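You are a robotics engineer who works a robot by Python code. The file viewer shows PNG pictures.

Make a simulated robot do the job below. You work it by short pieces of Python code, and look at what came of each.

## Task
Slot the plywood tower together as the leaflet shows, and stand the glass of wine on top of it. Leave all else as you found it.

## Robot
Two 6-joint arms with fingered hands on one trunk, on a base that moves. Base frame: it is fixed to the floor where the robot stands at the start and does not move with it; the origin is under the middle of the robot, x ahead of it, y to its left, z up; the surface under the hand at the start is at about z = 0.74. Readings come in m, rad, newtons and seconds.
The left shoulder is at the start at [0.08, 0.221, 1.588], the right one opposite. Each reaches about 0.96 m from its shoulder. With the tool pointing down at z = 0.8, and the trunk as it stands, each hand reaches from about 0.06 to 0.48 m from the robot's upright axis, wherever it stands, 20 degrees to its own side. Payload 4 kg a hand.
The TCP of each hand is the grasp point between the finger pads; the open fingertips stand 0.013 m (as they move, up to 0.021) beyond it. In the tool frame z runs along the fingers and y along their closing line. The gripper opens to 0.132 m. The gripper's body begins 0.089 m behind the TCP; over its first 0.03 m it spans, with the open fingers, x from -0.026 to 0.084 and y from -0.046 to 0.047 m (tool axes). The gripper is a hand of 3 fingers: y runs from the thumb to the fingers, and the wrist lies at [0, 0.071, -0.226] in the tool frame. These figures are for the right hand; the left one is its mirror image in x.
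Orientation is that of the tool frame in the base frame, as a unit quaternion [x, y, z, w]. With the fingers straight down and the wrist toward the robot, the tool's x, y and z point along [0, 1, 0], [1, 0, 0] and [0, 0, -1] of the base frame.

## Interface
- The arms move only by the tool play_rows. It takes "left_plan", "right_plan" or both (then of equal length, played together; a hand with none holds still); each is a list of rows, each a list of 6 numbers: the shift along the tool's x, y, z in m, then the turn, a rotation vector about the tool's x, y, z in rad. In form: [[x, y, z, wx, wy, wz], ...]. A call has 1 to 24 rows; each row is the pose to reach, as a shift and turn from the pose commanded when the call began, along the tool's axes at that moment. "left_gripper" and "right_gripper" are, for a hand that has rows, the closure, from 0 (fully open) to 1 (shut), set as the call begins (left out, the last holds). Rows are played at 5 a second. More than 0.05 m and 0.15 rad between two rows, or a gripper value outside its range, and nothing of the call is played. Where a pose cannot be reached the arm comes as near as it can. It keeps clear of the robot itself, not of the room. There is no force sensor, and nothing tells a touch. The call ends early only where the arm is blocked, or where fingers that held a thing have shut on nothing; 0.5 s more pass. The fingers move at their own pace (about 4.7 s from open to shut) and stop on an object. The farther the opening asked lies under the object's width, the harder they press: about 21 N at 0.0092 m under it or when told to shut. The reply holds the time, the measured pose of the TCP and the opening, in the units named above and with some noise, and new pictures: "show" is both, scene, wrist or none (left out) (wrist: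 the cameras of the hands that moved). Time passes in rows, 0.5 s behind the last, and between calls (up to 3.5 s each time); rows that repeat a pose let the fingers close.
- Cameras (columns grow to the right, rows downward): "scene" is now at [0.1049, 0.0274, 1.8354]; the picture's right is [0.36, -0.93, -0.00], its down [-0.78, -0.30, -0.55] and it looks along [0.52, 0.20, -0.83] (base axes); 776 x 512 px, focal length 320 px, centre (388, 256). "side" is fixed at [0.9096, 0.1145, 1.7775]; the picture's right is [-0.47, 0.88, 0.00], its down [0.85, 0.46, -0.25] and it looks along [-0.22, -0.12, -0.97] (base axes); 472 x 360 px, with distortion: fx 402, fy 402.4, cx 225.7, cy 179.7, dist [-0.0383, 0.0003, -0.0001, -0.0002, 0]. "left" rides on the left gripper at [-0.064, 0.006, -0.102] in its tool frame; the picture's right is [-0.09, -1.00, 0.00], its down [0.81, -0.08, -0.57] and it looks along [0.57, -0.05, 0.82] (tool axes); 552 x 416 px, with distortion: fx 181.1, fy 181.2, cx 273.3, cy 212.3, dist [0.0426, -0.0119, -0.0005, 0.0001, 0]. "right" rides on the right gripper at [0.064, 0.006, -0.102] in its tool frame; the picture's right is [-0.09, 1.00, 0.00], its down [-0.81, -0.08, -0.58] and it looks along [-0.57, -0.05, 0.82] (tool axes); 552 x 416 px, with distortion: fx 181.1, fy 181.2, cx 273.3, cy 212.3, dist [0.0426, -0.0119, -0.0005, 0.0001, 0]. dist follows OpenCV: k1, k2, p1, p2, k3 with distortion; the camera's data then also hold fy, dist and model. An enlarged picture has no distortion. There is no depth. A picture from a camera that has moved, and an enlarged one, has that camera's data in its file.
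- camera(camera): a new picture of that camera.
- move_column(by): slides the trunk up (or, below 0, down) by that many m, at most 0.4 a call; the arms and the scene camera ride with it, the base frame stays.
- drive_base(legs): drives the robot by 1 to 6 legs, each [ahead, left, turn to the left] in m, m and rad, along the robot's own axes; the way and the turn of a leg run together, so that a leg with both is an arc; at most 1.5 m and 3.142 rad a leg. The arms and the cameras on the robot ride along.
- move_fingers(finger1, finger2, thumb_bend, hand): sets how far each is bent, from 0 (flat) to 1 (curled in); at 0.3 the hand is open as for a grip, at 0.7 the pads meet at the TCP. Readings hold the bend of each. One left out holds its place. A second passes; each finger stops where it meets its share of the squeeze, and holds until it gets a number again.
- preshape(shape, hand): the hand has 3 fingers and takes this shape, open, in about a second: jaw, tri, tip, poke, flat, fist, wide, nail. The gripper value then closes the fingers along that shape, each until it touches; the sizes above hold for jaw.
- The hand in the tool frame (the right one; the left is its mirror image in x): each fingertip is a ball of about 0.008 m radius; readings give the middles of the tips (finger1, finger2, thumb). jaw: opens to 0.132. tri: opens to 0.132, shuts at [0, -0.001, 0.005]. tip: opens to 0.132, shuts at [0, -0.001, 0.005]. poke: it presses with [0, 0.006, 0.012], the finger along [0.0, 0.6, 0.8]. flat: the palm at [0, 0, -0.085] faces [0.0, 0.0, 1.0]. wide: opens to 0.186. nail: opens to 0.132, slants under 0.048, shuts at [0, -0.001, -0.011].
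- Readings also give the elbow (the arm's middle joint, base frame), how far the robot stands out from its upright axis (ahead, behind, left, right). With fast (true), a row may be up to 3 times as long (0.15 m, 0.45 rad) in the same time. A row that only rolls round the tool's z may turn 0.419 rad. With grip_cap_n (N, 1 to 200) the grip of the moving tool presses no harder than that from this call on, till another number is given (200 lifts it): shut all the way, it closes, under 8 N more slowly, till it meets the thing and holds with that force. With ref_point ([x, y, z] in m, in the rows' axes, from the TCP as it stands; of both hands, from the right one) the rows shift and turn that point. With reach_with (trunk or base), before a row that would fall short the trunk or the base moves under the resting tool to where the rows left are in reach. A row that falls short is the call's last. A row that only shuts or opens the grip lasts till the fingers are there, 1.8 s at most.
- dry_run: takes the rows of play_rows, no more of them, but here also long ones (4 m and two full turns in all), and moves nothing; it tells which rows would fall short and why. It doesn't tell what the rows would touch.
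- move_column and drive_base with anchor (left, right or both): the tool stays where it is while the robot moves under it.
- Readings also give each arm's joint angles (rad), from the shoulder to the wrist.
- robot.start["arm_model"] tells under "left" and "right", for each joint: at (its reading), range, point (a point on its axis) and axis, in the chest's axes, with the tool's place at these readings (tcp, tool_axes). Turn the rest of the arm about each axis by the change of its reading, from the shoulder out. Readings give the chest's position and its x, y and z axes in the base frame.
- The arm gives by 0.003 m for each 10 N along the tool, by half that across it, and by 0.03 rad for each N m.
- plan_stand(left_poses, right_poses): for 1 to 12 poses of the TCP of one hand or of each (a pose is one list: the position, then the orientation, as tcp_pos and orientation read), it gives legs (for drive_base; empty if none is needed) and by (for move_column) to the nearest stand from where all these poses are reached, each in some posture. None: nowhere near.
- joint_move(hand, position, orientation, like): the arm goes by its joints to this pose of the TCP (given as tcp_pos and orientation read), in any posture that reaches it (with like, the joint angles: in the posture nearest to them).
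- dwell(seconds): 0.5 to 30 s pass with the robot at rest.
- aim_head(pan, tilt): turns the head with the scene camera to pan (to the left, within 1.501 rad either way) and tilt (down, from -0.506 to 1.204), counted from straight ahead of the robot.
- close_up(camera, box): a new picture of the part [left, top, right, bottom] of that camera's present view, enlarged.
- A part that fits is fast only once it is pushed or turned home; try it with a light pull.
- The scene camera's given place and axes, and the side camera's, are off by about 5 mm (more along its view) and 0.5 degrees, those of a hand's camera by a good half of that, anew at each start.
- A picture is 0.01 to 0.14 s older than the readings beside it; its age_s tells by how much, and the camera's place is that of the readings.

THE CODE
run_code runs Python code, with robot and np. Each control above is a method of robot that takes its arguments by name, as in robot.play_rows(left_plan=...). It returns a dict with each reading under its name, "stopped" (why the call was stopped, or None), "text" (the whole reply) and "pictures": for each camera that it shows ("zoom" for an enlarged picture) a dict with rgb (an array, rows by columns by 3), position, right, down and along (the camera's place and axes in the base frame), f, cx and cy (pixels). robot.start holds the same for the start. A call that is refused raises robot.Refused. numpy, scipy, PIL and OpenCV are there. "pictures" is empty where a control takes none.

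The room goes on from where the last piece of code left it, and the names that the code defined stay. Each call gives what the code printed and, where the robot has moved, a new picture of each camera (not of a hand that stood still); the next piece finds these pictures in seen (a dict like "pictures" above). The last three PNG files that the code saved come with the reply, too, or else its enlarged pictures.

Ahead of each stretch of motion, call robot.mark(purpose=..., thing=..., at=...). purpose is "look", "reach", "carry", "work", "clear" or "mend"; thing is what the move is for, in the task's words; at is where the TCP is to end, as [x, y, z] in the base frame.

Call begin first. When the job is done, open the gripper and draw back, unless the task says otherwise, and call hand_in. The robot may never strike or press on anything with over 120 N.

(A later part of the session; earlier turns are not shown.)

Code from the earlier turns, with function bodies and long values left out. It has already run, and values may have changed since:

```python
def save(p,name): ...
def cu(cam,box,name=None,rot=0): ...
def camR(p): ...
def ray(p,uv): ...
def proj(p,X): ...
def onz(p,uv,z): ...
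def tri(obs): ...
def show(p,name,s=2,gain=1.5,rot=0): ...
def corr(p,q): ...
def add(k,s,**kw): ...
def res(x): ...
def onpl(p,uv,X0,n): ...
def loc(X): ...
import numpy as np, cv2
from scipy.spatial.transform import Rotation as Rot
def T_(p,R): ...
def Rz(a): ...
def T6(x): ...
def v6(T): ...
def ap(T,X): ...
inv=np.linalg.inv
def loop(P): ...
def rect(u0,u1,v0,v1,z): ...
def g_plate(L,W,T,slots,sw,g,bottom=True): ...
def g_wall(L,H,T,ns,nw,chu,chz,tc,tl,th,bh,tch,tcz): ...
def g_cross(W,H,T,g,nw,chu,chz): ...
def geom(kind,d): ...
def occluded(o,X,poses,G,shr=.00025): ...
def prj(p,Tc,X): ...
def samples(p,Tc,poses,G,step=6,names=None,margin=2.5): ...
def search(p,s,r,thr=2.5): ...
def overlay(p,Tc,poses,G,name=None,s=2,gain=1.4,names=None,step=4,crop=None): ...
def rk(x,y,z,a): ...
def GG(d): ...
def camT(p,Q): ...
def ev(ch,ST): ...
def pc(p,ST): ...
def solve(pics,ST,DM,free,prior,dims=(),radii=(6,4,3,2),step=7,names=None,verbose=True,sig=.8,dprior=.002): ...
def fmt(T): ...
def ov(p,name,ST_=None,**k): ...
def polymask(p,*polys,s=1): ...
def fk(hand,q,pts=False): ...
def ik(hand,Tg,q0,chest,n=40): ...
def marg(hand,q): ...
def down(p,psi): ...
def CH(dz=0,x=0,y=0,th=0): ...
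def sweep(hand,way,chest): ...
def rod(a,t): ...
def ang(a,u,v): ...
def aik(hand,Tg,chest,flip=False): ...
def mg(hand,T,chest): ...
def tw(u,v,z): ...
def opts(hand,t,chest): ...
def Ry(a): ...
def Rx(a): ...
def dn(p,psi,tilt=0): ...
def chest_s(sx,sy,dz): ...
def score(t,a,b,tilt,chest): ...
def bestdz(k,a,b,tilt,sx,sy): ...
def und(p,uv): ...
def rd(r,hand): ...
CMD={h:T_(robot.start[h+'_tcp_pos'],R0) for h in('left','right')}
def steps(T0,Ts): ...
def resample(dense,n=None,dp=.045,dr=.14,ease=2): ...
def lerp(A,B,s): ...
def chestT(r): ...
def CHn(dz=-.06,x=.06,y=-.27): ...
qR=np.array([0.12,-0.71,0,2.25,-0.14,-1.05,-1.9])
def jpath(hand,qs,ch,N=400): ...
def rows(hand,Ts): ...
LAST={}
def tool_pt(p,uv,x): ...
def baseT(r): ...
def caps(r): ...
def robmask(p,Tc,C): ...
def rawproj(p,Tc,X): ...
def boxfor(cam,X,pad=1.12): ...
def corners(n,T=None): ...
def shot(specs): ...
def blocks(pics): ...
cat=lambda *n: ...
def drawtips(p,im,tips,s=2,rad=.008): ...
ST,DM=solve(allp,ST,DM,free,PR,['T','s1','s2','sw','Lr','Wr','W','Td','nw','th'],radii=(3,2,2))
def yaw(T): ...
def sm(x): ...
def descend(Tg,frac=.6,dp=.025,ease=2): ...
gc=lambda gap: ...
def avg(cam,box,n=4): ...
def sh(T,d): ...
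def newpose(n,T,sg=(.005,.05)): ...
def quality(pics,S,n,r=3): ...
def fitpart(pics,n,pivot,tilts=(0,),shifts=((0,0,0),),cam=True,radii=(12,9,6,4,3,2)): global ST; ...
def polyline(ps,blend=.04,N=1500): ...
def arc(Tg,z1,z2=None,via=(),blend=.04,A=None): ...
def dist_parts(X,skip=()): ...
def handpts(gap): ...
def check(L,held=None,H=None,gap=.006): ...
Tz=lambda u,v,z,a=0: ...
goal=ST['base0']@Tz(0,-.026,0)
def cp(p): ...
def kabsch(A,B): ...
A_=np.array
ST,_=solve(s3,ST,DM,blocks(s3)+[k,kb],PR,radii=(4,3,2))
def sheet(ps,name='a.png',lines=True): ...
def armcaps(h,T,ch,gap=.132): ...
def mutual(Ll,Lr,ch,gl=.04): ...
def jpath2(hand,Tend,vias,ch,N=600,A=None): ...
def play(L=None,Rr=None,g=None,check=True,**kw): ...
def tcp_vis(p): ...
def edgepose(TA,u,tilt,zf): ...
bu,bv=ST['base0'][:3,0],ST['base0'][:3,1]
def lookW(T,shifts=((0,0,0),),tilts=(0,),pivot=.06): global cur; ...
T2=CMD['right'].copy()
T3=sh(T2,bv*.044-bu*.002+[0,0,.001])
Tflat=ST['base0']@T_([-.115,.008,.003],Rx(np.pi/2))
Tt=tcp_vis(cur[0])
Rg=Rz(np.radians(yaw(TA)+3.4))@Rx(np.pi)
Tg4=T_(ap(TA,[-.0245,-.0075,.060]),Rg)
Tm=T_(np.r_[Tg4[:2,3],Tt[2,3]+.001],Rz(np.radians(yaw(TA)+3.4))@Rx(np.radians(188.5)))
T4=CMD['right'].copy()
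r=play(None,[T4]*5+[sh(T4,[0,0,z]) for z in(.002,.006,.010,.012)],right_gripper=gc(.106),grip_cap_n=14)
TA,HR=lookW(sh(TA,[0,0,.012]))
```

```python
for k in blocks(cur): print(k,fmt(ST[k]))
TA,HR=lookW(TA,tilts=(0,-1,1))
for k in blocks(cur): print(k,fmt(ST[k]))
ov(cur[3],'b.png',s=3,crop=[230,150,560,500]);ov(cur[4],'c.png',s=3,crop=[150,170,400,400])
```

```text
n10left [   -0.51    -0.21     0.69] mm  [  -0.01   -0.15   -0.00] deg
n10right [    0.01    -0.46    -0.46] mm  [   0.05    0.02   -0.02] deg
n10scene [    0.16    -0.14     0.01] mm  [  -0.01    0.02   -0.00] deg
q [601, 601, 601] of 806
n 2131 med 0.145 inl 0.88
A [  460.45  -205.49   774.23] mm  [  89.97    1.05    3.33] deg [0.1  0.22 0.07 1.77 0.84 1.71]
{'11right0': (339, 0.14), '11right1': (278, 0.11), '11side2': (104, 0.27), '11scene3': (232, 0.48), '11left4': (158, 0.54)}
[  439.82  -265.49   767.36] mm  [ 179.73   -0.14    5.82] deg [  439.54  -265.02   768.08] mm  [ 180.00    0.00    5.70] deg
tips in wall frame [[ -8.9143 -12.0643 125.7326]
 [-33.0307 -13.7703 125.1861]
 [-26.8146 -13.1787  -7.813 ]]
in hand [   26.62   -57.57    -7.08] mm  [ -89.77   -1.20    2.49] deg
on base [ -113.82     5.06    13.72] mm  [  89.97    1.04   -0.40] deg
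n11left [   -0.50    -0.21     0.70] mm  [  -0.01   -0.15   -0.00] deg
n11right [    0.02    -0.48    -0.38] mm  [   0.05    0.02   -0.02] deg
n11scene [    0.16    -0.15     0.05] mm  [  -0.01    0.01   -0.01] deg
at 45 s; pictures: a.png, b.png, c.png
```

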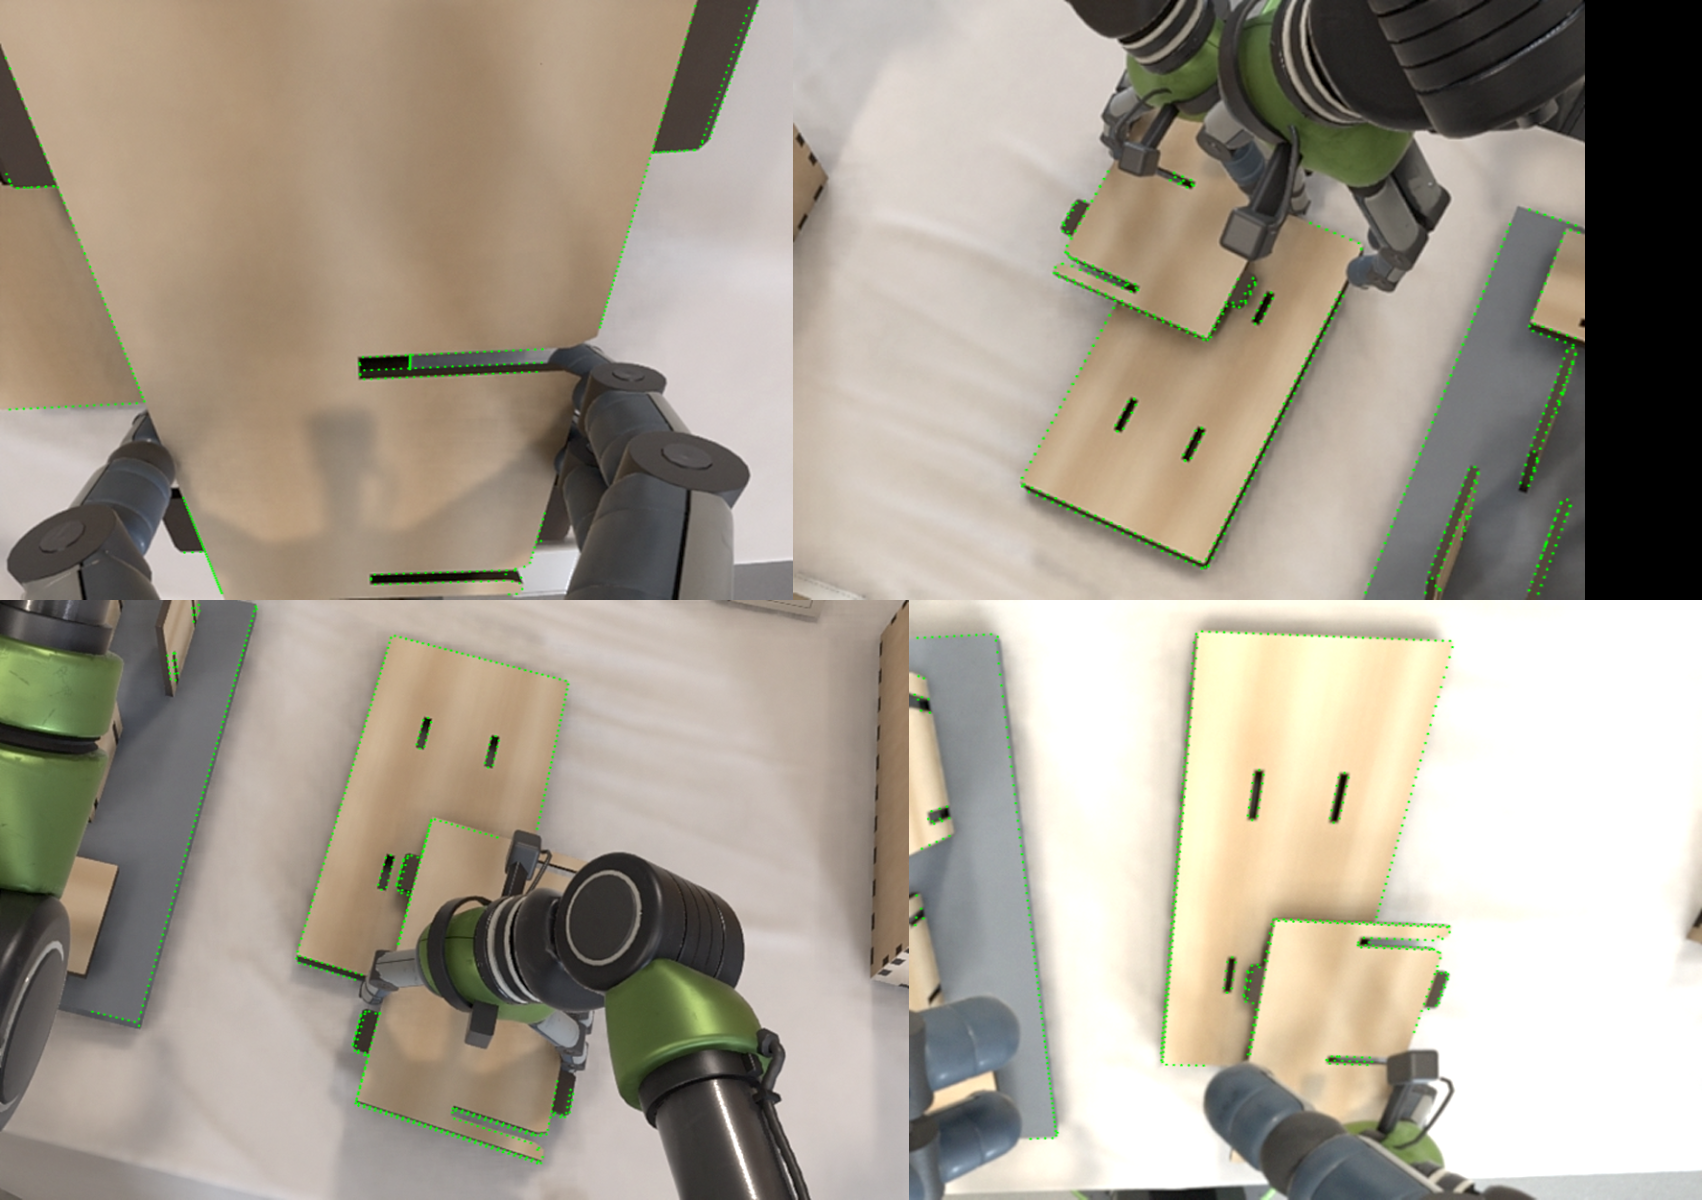

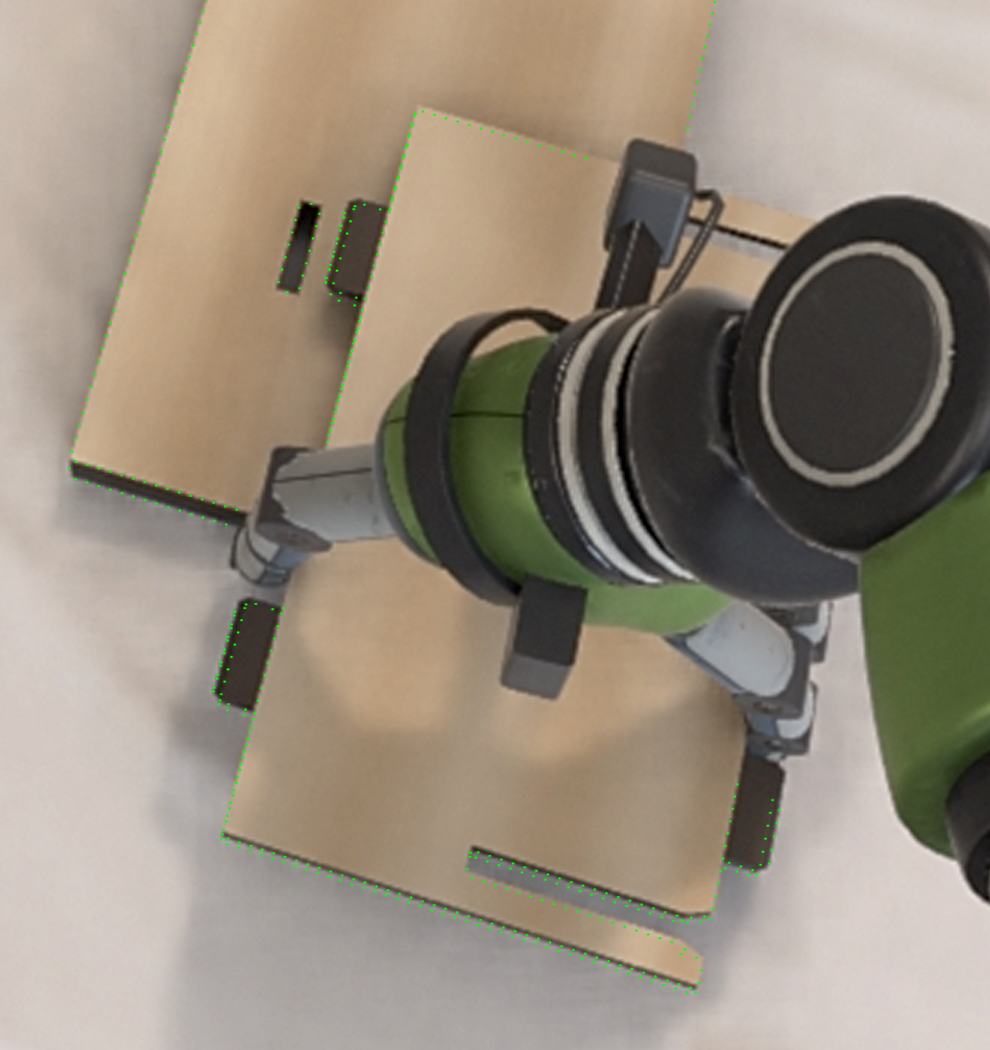

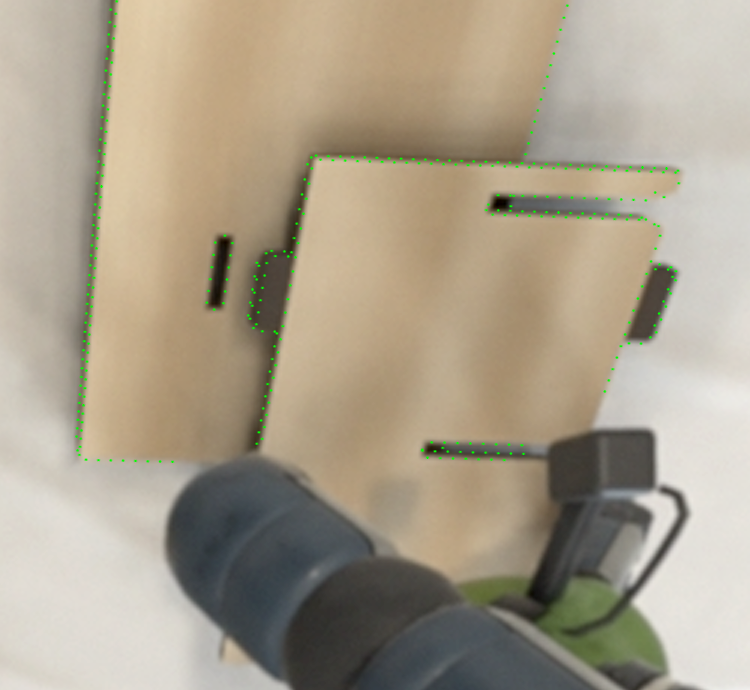

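```python
ch=chestT(r)
Wh=T_([.53,-.175,.825],Rz(np.radians(180)));Th=Wh@inv(HR);Tl=dn(ap(Wh,[.02,0,.108]),90)
print(aik('right',Th,ch),aik('left',Tl,ch),[round(mg('left',sh(Tl,[0,0,z]),ch),2) for z in(0,.05,.1)])
A0_=sh(CMD['right'],[0,0,.03])
q0=aik('right',A0_,ch);q1=aik('right',Th,ch);print(q0)
d0=jpath2('right',Th,[(q0+q1)/2],ch,A=A0_)
E=geom('w1',DM)[0];Xh=np.vstack([np.linspace(a,b,int(np.linalg.norm(a-b)/.01)+2) for a,b in E])
d1=[lerp(CMD['right'],A0_,s) for s in np.linspace(0,1,40)]+[sh(T,A_([-.02,-.02,.03])*np.sin(np.pi*s)) for T,s in zip(d0,np.linspace(0,1,len(d0)))]
Lr=resample(d1);print(len(Lr));mutual([CMD['left']]*len(Lr),Lr,ch)
XL,rl=armcaps('left',CMD['left'],ch,.04)
for T in Lr[::2]:
    X=ap(T@HR,Xh);d,w=dist_parts(X,('A',));print(T[:3,3].round(3),'low',X[:,2].min().round(3),'xmax',X[:,0].max().round(3),'ymin',X[:,1].min().round(3),d.min().round(3),w[d.argmin()],'left',(np.linalg.norm(X[:,None]-XL,axis=2)-rl).min().round(3),round(mg('right',T,ch),2))
```

```text
[-0.2291  0.2973  0.      0.7707  1.0071 -1.0842 -1.8977] [-0.1488 -0.0168  0.      1.801   0.6906 -1.6387  1.8255] [np.float64(0.37), np.float64(0.26), np.float64(0.15)]
[-0.4668 -0.0629  0.      1.4542  0.7005 -1.202   1.7367]
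25
arm-arm/testwall mm 164/134 158/133 157/132 156/130 156/128 149/124 143/118 138/109 134/101 133/93 132/84 133/77 135/69 139/63 140/57 126/53 112/50 99/48 88/47 81/47 77/49 78/50 82/52 84/53 85/53
[ 0.44  -0.265  0.783] low 0.784 xmax 0.567 ymin -0.34 0.024 base left 0.267 0.84
[ 0.459 -0.265  0.8  ] low 0.796 xmax 0.592 ymin -0.345 0.044 base left 0.231 0.8
[ 0.489 -0.261  0.806] low 0.788 xmax 0.621 ymin -0.348 0.036 base left 0.199 0.78
[ 0.515 -0.253  0.816] low 0.782 xmax 0.637 ymin -0.346 0.024 base left 0.17 0.77
[ 0.538 -0.242  0.829] low 0.779 xmax 0.64 ymin -0.336 0.018 base left 0.142 0.76
[ 0.555 -0.228  0.844] low 0.778 xmax 0.63 ymin -0.32 0.018 base left 0.111 0.76
[ 0.567 -0.214  0.859] low 0.781 xmax 0.623 ymin -0.298 0.021 base left 0.078 0.76
[ 0.574 -0.199  0.873] low 0.787 xmax 0.642 ymin -0.272 0.026 base left 0.05 0.78
[ 0.576 -0.187  0.884] low 0.794 xmax 0.656 ymin -0.247 0.034 base left 0.05 0.8
[ 0.573 -0.177  0.891] low 0.803 xmax 0.661 ymin -0.222 0.043 base left 0.066 0.75
[ 0.567 -0.17   0.892] low 0.812 xmax 0.655 ymin -0.2 0.052 base left 0.088 0.64
[ 0.558 -0.167  0.888] low 0.813 xmax 0.64 ymin -0.184 0.053 base left 0.102 0.5
[ 0.554 -0.168  0.884] low 0.814 xmax 0.63 ymin -0.178 0.053 base left 0.102 0.42
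at 45 s; pictures: none, as the robot has not moved
```

```python
d1=[lerp(CMD['right'],A0_,s) for s in np.linspace(0,1,40)]+[sh(T,A_([-.02,-.02,.03])*np.sin(np.pi*s)+[0,0,.015*np.sin(np.pi*min(1,s*1.7))]) for T,s in zip(d0,np.linspace(0,1,len(d0)))]
Lr=resample(d1,n=24);print([s.max() for s in steps(CMD['right'],Lr)])
robot.mark(purpose='mend',thing='fallen long wall of the tower',at=Th[:3,3].tolist())
r=play(None,Lr)
TA,HR=lookW(rd(r,'right')@HR,tilts=(0,-1,1))
```

```text
[np.float64(0.017096177373479286), np.float64(0.1511867056729339)]
Traceback (most recent call last):
  File "code48", line 5, in <module>
    r=play(None,Lr)
  File "code38", line 12, in play
    r=robot.play_rows(**a,**kw);LAST['r']=r
Refused: row 14 steps farther than a row can; nothing moved
at 45 s; pictures: scene, side
```

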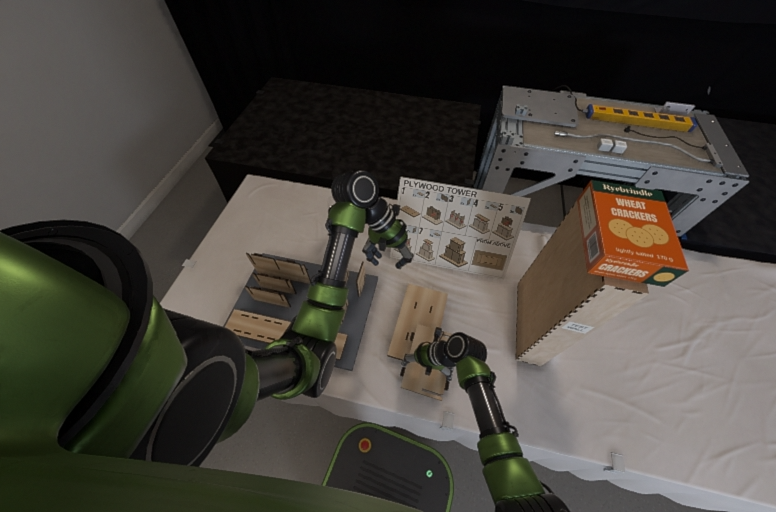

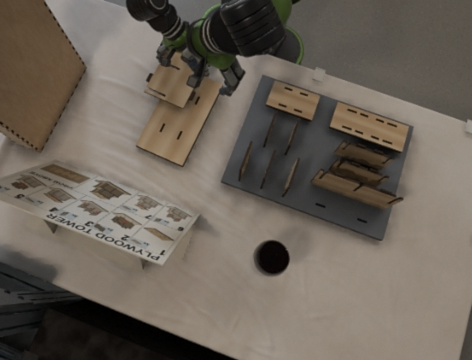

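```python
Lr=resample(d1,n=24,ease=1);print([s.max() for s in steps(CMD['right'],Lr)])
a=np.array(rows('right',Lr));print(np.linalg.norm(np.diff(a[:,3:],axis=0),axis=1).max())
try: r=play(None,Lr)
except robot.Refused as e:
    print(e);Lr=resample(d1,dr=.125);r=play(None,Lr[:14]);r=play(None,Lr[14:])
TA,HR=lookW(rd(r,'right')@HR,tilts=(0,-1,1))
```

```text
[np.float64(0.02230769230769236), np.float64(0.1419498346237068)]
0.1419498426230967
t 49.9 right gap 0.1174 err [ 0.8  0.7 -1.8] [-6.   0.9  1.7] trunk 0.09 tips [[65.5, 4.8], [64.2, 6.1], [-67.6, 5.0]]
q [533, 533, 533] of 739
n 2196 med 0.137 inl 0.93
A [  530.68  -174.78   824.08] mm  [   0.26    0.08 -179.96] deg [0.17 0.08 0.15 0.79 1.46 0.57]
{'12right0': (328, 0.15), '12right1': (266, 0.16), '12side2': (57, 0.16), '12scene3': (239, 0.2), '12left4': (117, 0.27)}
[  554.52  -166.88   883.19] mm  [  90.11    2.54 -178.82] deg [  553.94  -167.65   883.70] mm  [  89.77    2.49 -178.81] deg
tips in wall frame [[ -8.7167 -11.9538 124.0342]
 [-33.3193 -13.741  123.799 ]
 [-26.5288 -12.8392  -8.4196]]
in hand [   26.59   -58.00    -7.29] mm  [ -89.86   -1.13    2.47] deg
on base [  -41.73    31.14    63.57] mm  [   0.25    0.08  176.30] deg
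at 50 s; pictures: scene, right, side, a.png
```

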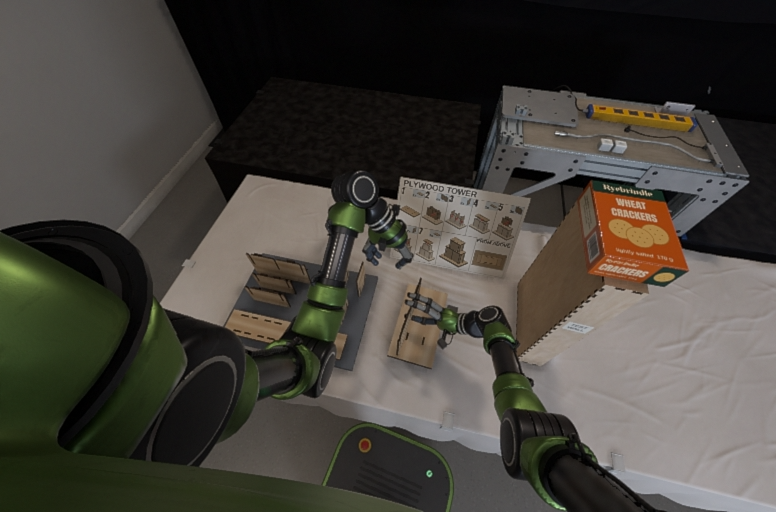

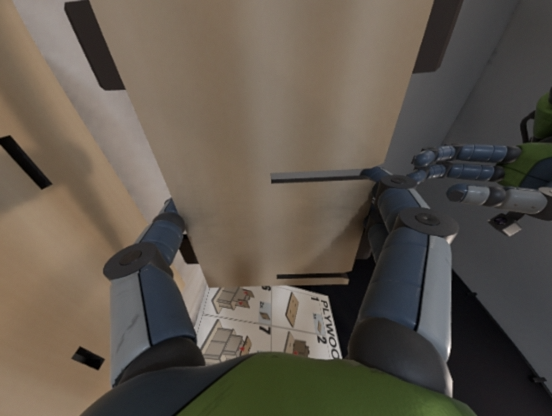

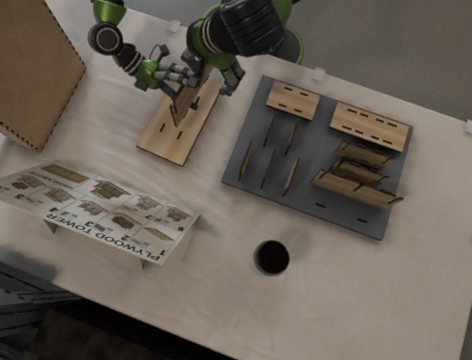

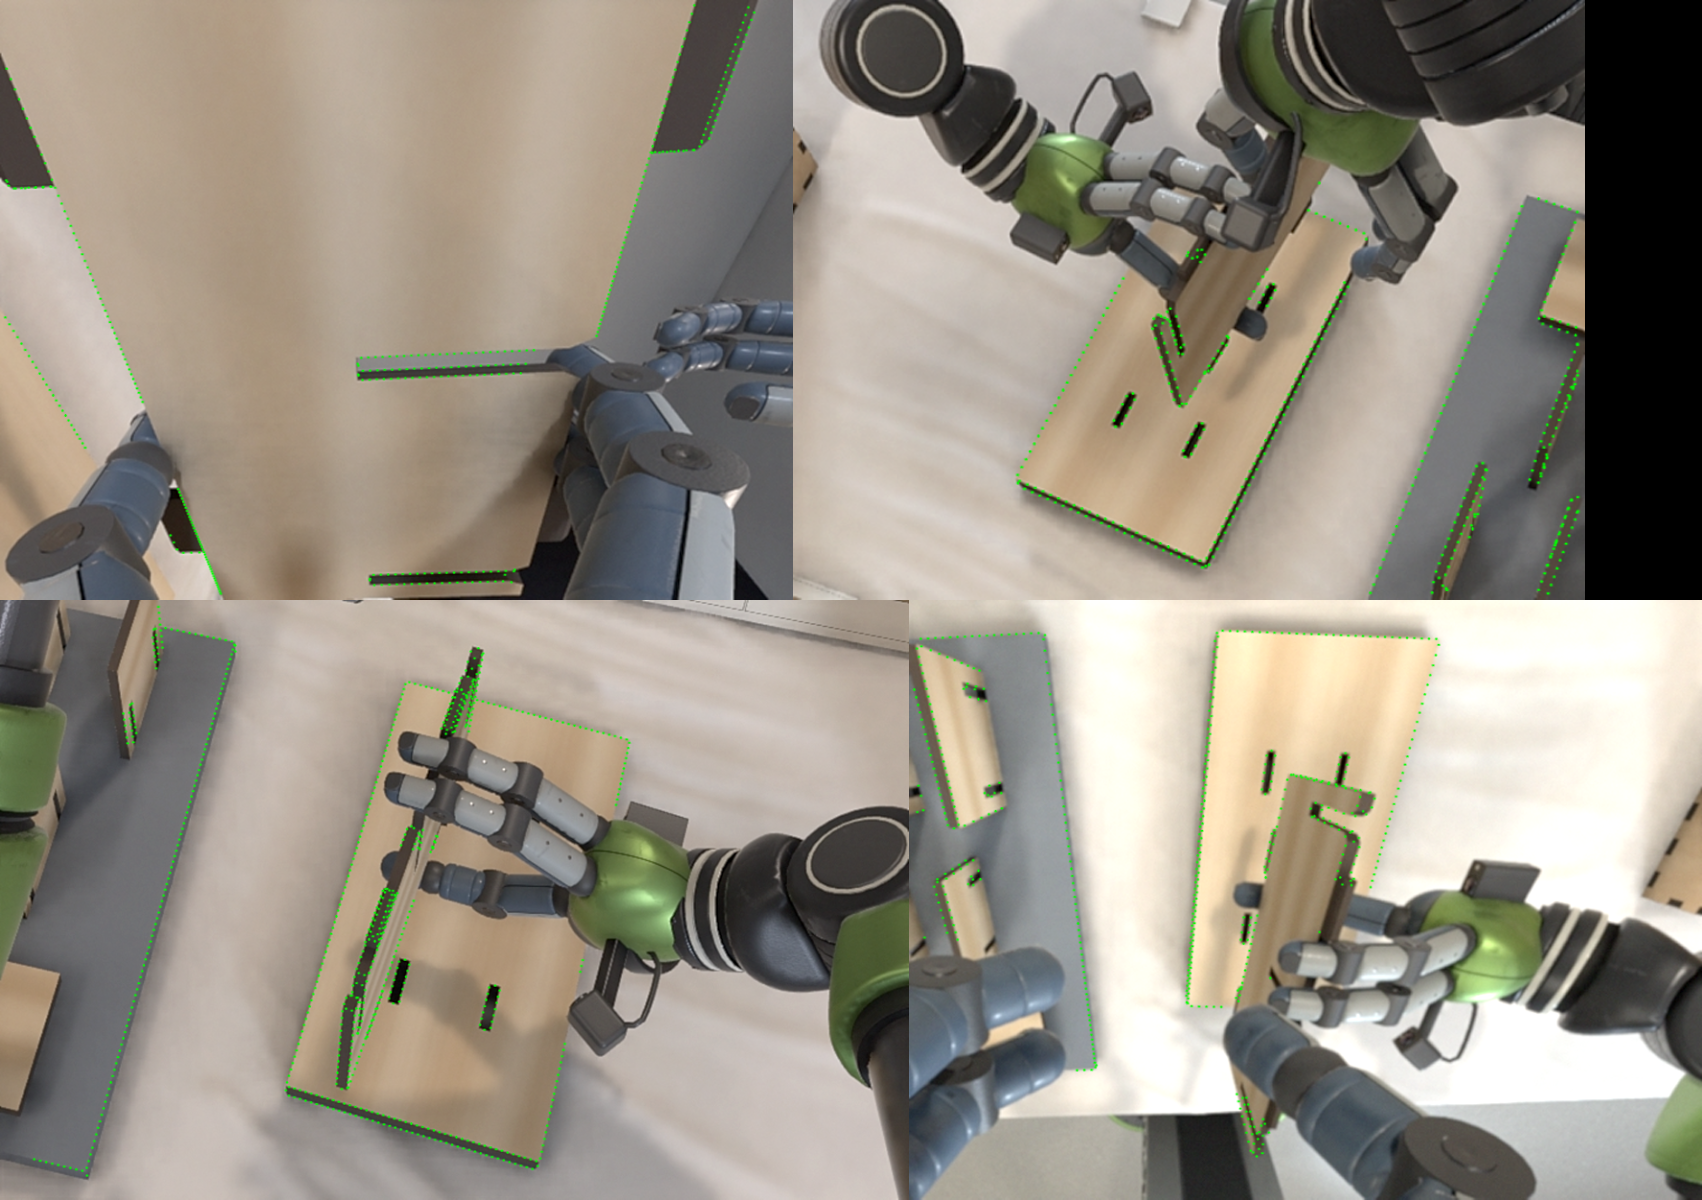

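```python
print(fmt(tcp_vis(cur[4])),fmt(CMD['left']),fmt(rd(r,'left')))
CMD['left']=lerp(tcp_vis(cur[4]),rd(r,'left'),.3)
Tl=dn(ap(TA,[.025,0,.102]),yaw(TA)-90)
X=polyline([CMD['left'][:3,3],Tl[:3,3]+[0,0,.085],Tl[:3,3]],.035);L=resample([T_(x,lerp(CMD['left'],Tl,sm(s/.5))[:3,:3]) for x,s in zip(X,np.linspace(0,1,len(X)))],dp=.028);check(L,gap=.02)
robot.mark(purpose='mend',thing='fallen long wall of the tower',at=Tl[:3,3].tolist())
r=play(L,g=gc(.02))
def look(n,T0,pivot,tilts=(0,),extra=('base',),show_=True,lb=None,shifts=((0,0,0),)):
    global cur
    k=newpose(n,T0)
    X=cat(n,*extra)
    cur=shot([('left',b) for b in (lb or [[130,0,430,226],[170,160,380,318]])]+[('side',X),('scene',X),('right',X)])
    T=fitpart(cur,n,pivot,tilts,shifts);Tt=tcp_vis(cur[0]);print('tcp-cmd',((Tt[:3,3]-CMD['left'][:3,3])*1000).round(1),(Rot.from_matrix(Tt[:3,:3]@CMD['left'][:3,:3].T).as_rotvec()*1000).round(1));print('in hand',fmt(inv(Tt)@T));print('to goal',fmt(inv(goal)@T))
    if show_: sheet(cur)
    return T,inv(Tt)@T
goal=ST['base0']@Tz(0,-.026,0,180)
TA,H=look('A',TA,.1)
```

```text
[  578.13   -90.19  1057.94] mm  [-179.76    0.34 -179.74] deg [  580.00   -90.00  1060.00] mm  [ 180.00    0.00  180.00] deg [  578.20   -89.90  1058.90] mm  [-179.77    0.23 -179.77] deg
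10 rows; clear mm 102A 91A 78A 72A 57A 36A 14A 6A 6A 6A | min joint margin 0.01
t 52.5 left gap 0.0206 err [-0.   0.1  1.4] [-2.  -4.   3.3] trunk 0.09 tips [[18.2, 4.9], [17.9, 4.7], [-19.7, 3.9]]
q [440] of 638
n 1669 med 0.135 inl 0.9
A [  530.51  -175.06   824.08] mm  [   0.29    0.06 -179.97] deg [0.16 0.06 0.13 0.67 1.33 0.63]
{'13left0': (137, 0.24), '13left1': (265, 0.26), '13side2': (72, 0.14), '13scene3': (136, 0.18), '13right4': (237, 0.19)}
tcp-cmd [-0.5  0.1  0.2] [-2.3 -4.5  3.5]
in hand [  -24.96    -0.71   102.31] mm  [-179.84    0.20    0.21] deg
to goal [   41.92   -56.87    63.57] mm  [   0.28    0.06   -3.70] deg
at 53 s; pictures: scene, left, side, a.png
```

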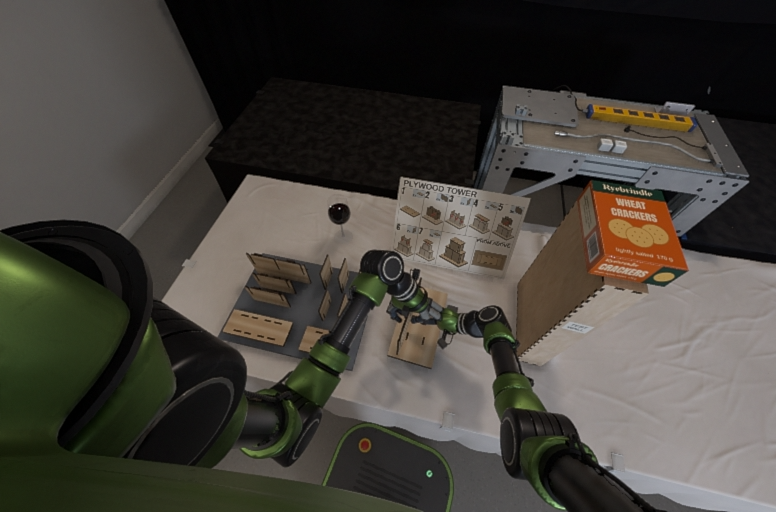

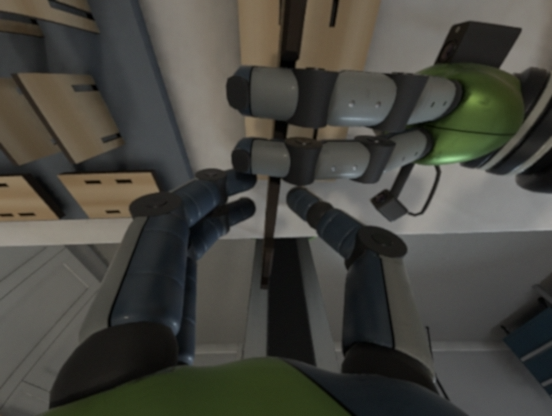

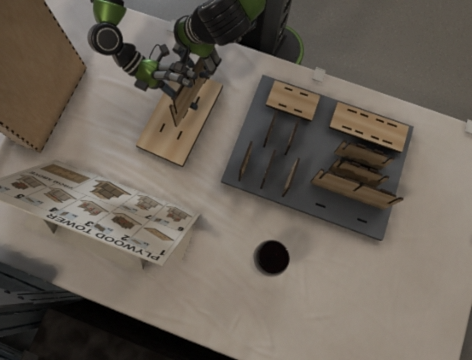

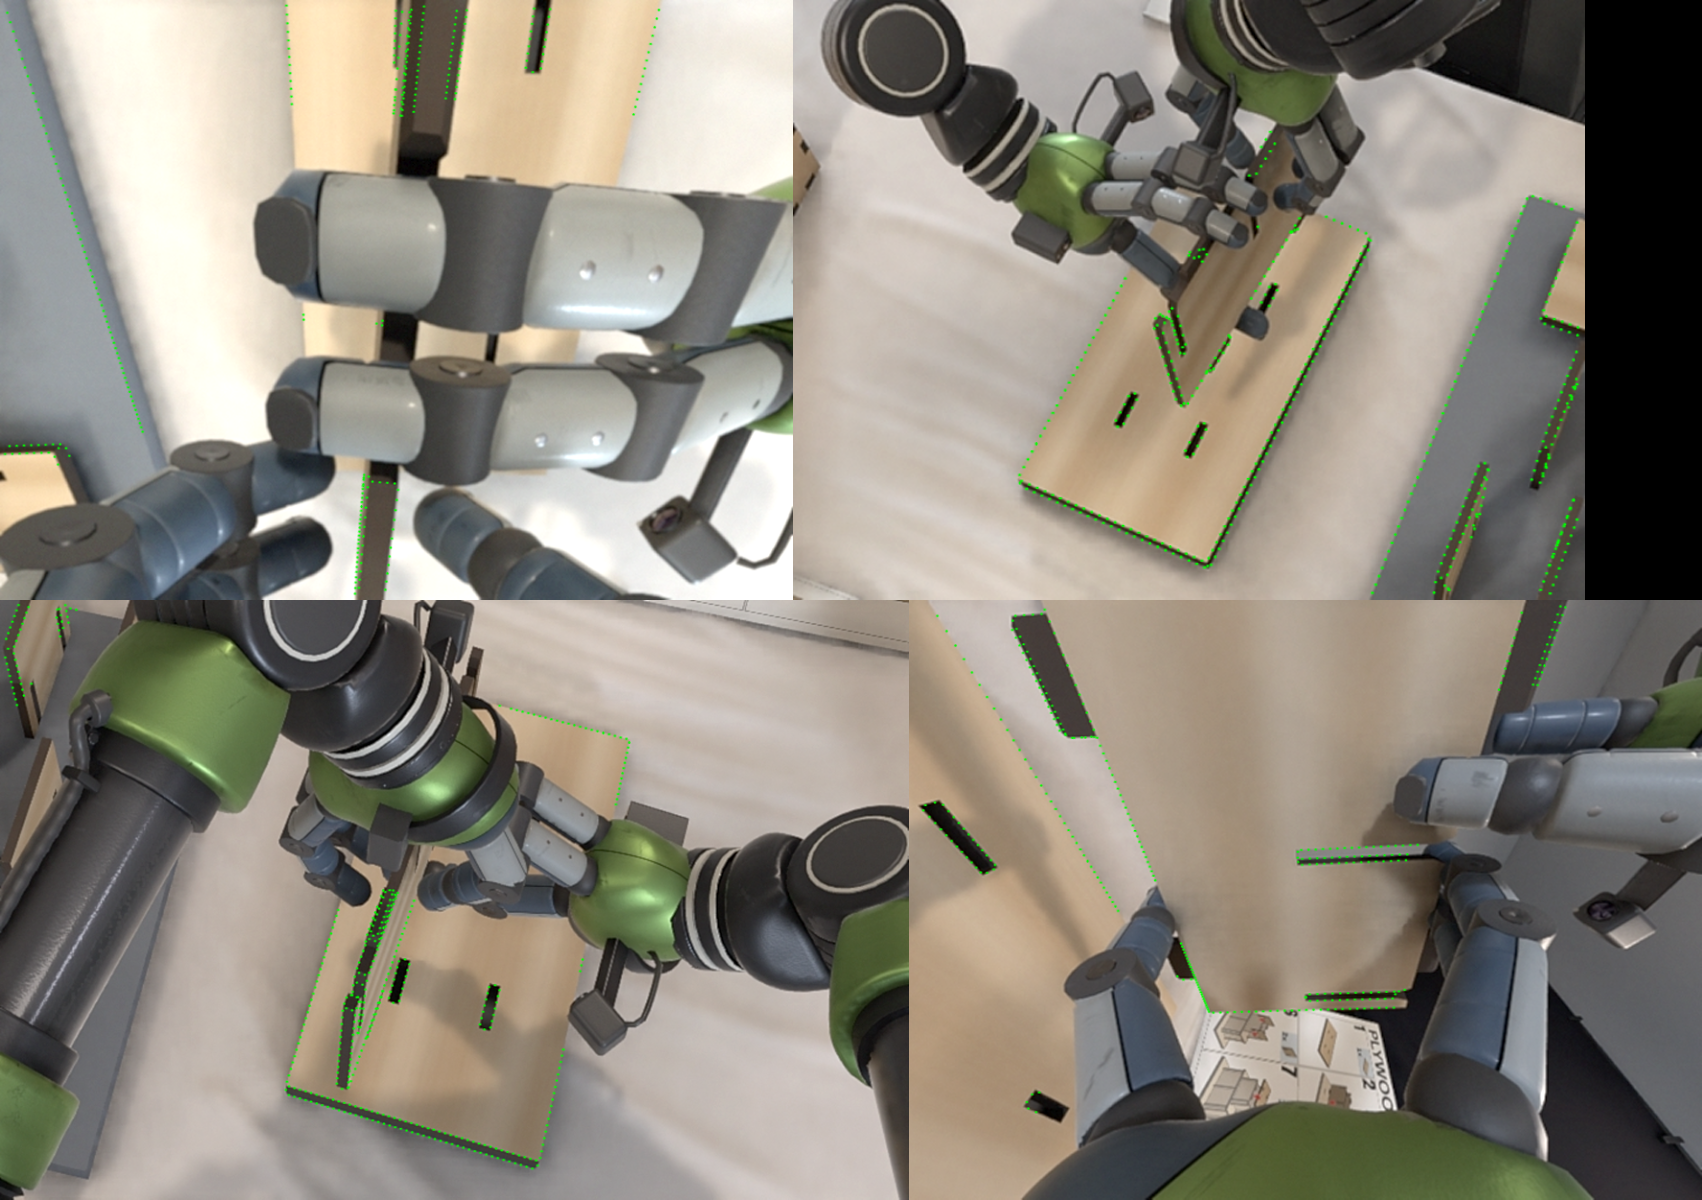

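```python
r=play([CMD['left']]*5,g=1,grip_cap_n=10)
tp=np.array(r['left_fingertips']);sep=tp[:2,1].mean()-tp[2,1];print('sep',sep)
if .014<sep<.023:
    r=play(None,[CMD['right']]*2,right_gripper=0)
TA,H=look('A',TA,.1,(0,-2,2));print(r['left_fingertips'])
```

```text
t 54.7 left gap 0.0024 err [-0.   0.1  1.2] [-2.  -4.   3.3] trunk 0.09 tips [[7.9, 4.5], [8.2, 4.8], [-9.9, 4.0]]
sep 0.01795
t 55.9 right gap 0.1315 err [ 1.   0.4 -1.6] [-7.3  0.9 -1.1] trunk 0.09 tips [[73.8, 4.9], [74.3, 4.5], [-74.7, 4.2]]
q [371, 371, 371] of 553
n 1579 med 0.139 inl 0.93
A [  528.52  -175.61   823.71] mm  [   0.62   -1.26 -179.18] deg [0.16 0.08 0.14 0.85 1.28 0.65]
{'14left0': (87, 0.28), '14left1': (212, 0.29), '14side2': (73, 0.22), '14scene3': (109, 0.16), '14right4': (262, 0.17)}
tcp-cmd [-0.9  0.2 -0.2] [-1.9 -4.8  3.1]
in hand [  -23.42    -1.41   102.29] mm  [-179.49    1.53   -0.61] deg
to goal [   43.94   -56.45    63.20] mm  [   0.61   -1.26   -2.91] deg
[[-0.0116, 0.0079, 0.0045], [0.0122, 0.0082, 0.0048], [0.001, -0.0099, 0.004]]
at 56 s; pictures: scene, right, left, side, a.png
```

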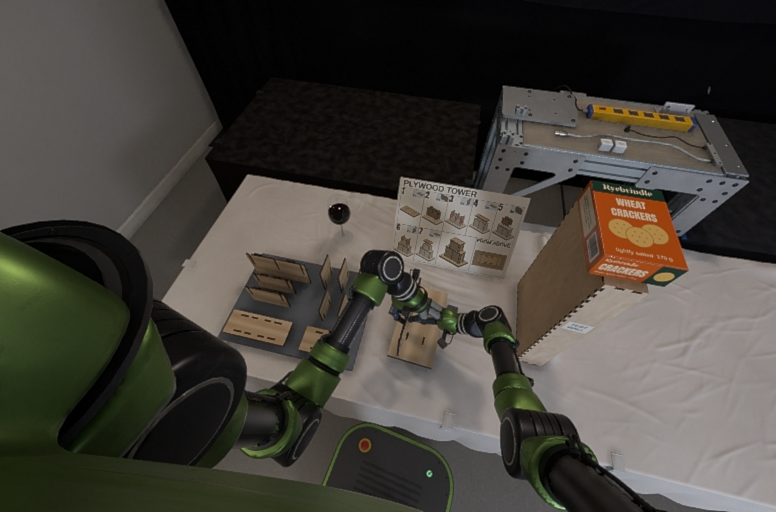

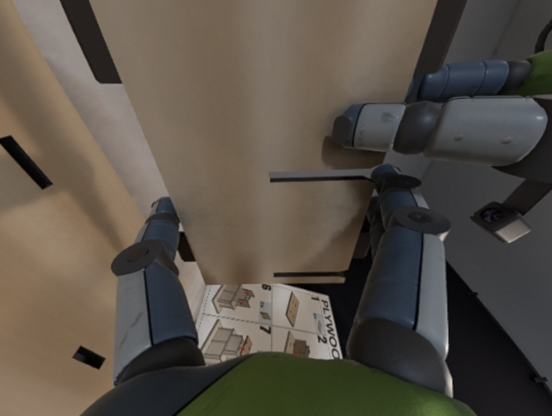

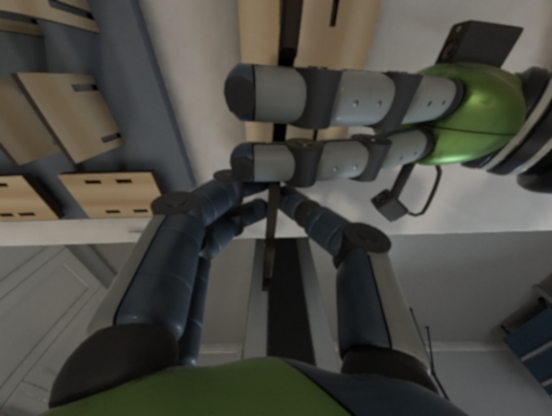

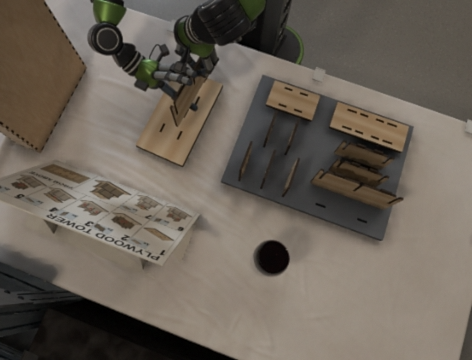

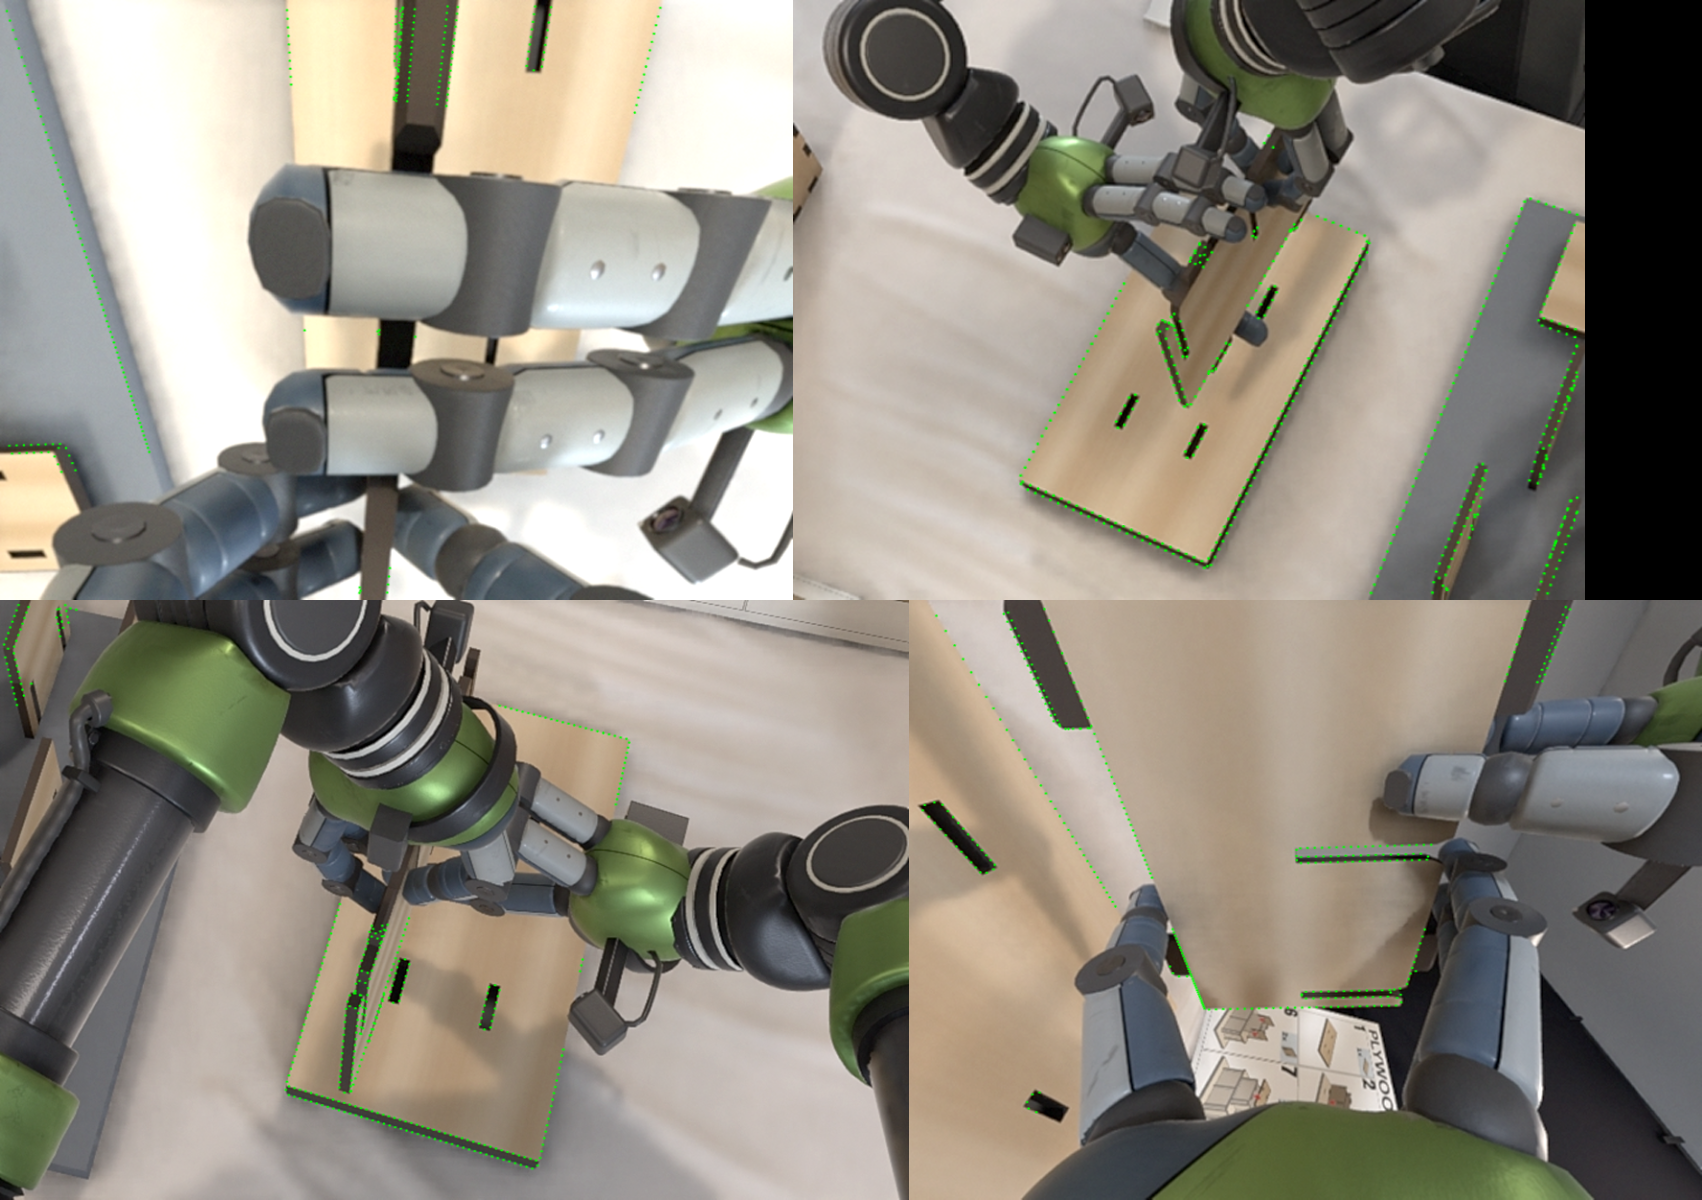

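```python
ch=chestT(r);Tpark=ch@fk('right',qR)
A=CMD['right'];B=T_(A[:3,3]+[0.002,-.045,0],Rz(np.radians(-14))@A[:3,:3]);C_=T_(A[:3,3]+[-.012,-.10,0.002],Rz(np.radians(-32))@A[:3,:3])
d0=[lerp(A,B,s) for s in np.linspace(0,1,100)]+[lerp(B,C_,s) for s in np.linspace(0,1,100)]+jpath2('right',Tpark,[],ch,A=C_)
Lr=resample(d0,dp=.03,dr=.12);print(len(Lr));mutual([CMD['left']]*len(Lr),Lr,ch,.004)
for T in Lr: print(T[:3,3].round(3),ap(T,[0,.07,-.226]).round(3),aik('right',T,ch).round(2),armcaps('right',T,ch)[0][:,2].min().round(3))
```

```text
18
arm-arm/testwall mm 6/45 5/29 6/13 6/19 9/39 13/59 13/71 26/83 38/97 57/111 77/125 100/134 123/138 148/141 173/146 197/155 213/156 221/157
[ 0.554 -0.175  0.884] [ 0.547 -0.401  0.953] [-0.22  0.26  0.    0.82  1.01 -1.07 -1.86] 0.81
[ 0.555 -0.189  0.884] [ 0.53  -0.414  0.953] [-0.2   0.19  0.    0.92  1.   -1.05 -1.8 ] 0.81
[ 0.556 -0.212  0.884] [ 0.504 -0.432  0.953] [-0.16  0.1   0.    1.05  1.   -0.99 -1.73] 0.81
[ 0.551 -0.233  0.884] [ 0.473 -0.445  0.953] [-0.14  0.    0.    1.16  0.99 -0.93 -1.65] 0.811
[ 0.545 -0.254  0.885] [ 0.443 -0.455  0.954] [-0.12 -0.09  0.    1.26  0.98 -0.86 -1.57] 0.811
[ 0.536 -0.27   0.885] [ 0.419 -0.463  0.958] [-0.1  -0.15  0.    1.34  0.94 -0.81 -1.53] 0.811
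[ 0.516 -0.279  0.883] [ 0.406 -0.47   0.969] [-0.08 -0.2   0.    1.42  0.84 -0.84 -1.57] 0.81
[ 0.497 -0.289  0.881] [ 0.393 -0.476  0.982] [-0.06 -0.25  0.    1.5   0.75 -0.86 -1.6 ] 0.809
[ 0.478 -0.301  0.879] [ 0.378 -0.482  0.995] [-0.04 -0.3   0.    1.59  0.65 -0.88 -1.63] 0.81
[ 0.46  -0.315  0.878] [ 0.364 -0.487  1.01 ] [-0.02 -0.36  0.    1.67  0.55 -0.9  -1.67] 0.812
[ 0.442 -0.331  0.879] [ 0.349 -0.491  1.026] [-0.   -0.41  0.    1.75  0.45 -0.92 -1.7 ] 0.816
[ 0.425 -0.349  0.881] [ 0.335 -0.496  1.043] [ 0.02 -0.46  0.    1.84  0.35 -0.94 -1.73] 0.823
[ 0.408 -0.369  0.885] [ 0.32  -0.499  1.061] [ 0.04 -0.51  0.    1.92  0.25 -0.97 -1.77] 0.832
[ 0.392 -0.391  0.891] [ 0.304 -0.502  1.081] [ 0.06 -0.56  0.    2.01  0.15 -0.99 -1.8 ] 0.844
[ 0.375 -0.414  0.9  ] [ 0.289 -0.504  1.101] [ 0.08 -0.61  0.    2.09  0.05 -1.01 -1.84] 0.859
[ 0.36  -0.437  0.911] [ 0.275 -0.506  1.121] [ 0.1  -0.66  0.    2.18 -0.05 -1.03 -1.87] 0.876
[ 0.35  -0.451  0.92 ] [ 0.266 -0.506  1.134] [ 0.11 -0.69  0.    2.23 -0.11 -1.04 -1.89] 0.889
[ 0.345 -0.459  0.924] [ 0.262 -0.507  1.141] [ 0.12 -0.71  0.    2.25 -0.14 -1.05 -1.9 ] 0.895
at 56 s; pictures: none, as the robot has not moved
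```

```python
Tg=sh(goal,[0,0,.019])@inv(TA)@CMD['left']
A=CMD['left'];D=[]
for s in np.linspace(0,1,12)[1:]:
    T=lerp(A,Tg,sm(s/.8));T[2,3]=A[2,3]+(Tg[2,3]-A[2,3])*sm(s);D.append(T)
L=[A]*7+D;mutual(L,Lr,ch,.004);check(L,'A',H)
robot.mark(purpose='carry',thing='first long wall of the tower',at=sh(Tg,[0,0,-.019])[:3,3].tolist())
r=play(L,Lr)
TA,H=look('A',rd(r,'left')@H,.1,(0,-2,2))
```

```text
arm-arm/testwall mm 6/45 5/29 6/13 6/19 9/39 13/59 13/71 24/83 34/97 53/111 77/125 103/134 129/138 156/141 180/146 201/155 214/156 221/157
18 rows; clear mm 151base/49base 151base/49base 151base/49base 151base/49base 151base/49base 151base/49base 151base/49base 150base/48base 147base/46base 143base/42base 138base/37base 132base/31base 126base/26base 120base/20base 115base/15base 110base/11base 107base/8base 106base/7base | min joint margin 0.38
t 60.2 left gap 0.0027 err [ 1.8 -1.  -0.4] [-3.6  1.4  2.6] trunk 0.09 tips [[7.9, 4.5], [8.2, 4.8], [-9.9, 4.0]]
t 60.2 right gap 0.1314 err [ 0.4 -1.2  0.2] [-3.1 -0.3 -3.8] trunk 0.09 tips [[73.8, 4.9], [74.3, 4.5], [-74.7, 4.2]]
q [480, 417, 413] of 668
n 2150 med 0.131 inl 0.94
A [  576.24  -232.68   778.57] mm  [   1.45   -0.62 -176.71] deg [0.14 0.09 0.11 0.88 1.15 0.51]
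{'15left0': (208, 0.07), '15left1': (141, 0.29), '15side2': (124, 0.18), '15scene3': (114, 0.29), '15right4': (270, 0.18)}
tcp-cmd [ 0.7 -0.7 -0.5] [-4.6  0.7 -0.7]
in hand [  -22.39    -3.64   102.71] mm  [-178.19    1.82   -0.38] deg
to goal [    0.04     3.60    18.06] mm  [   1.44   -0.62   -0.44] deg
at 60 s; pictures: scene, right, left, side, a.png
```

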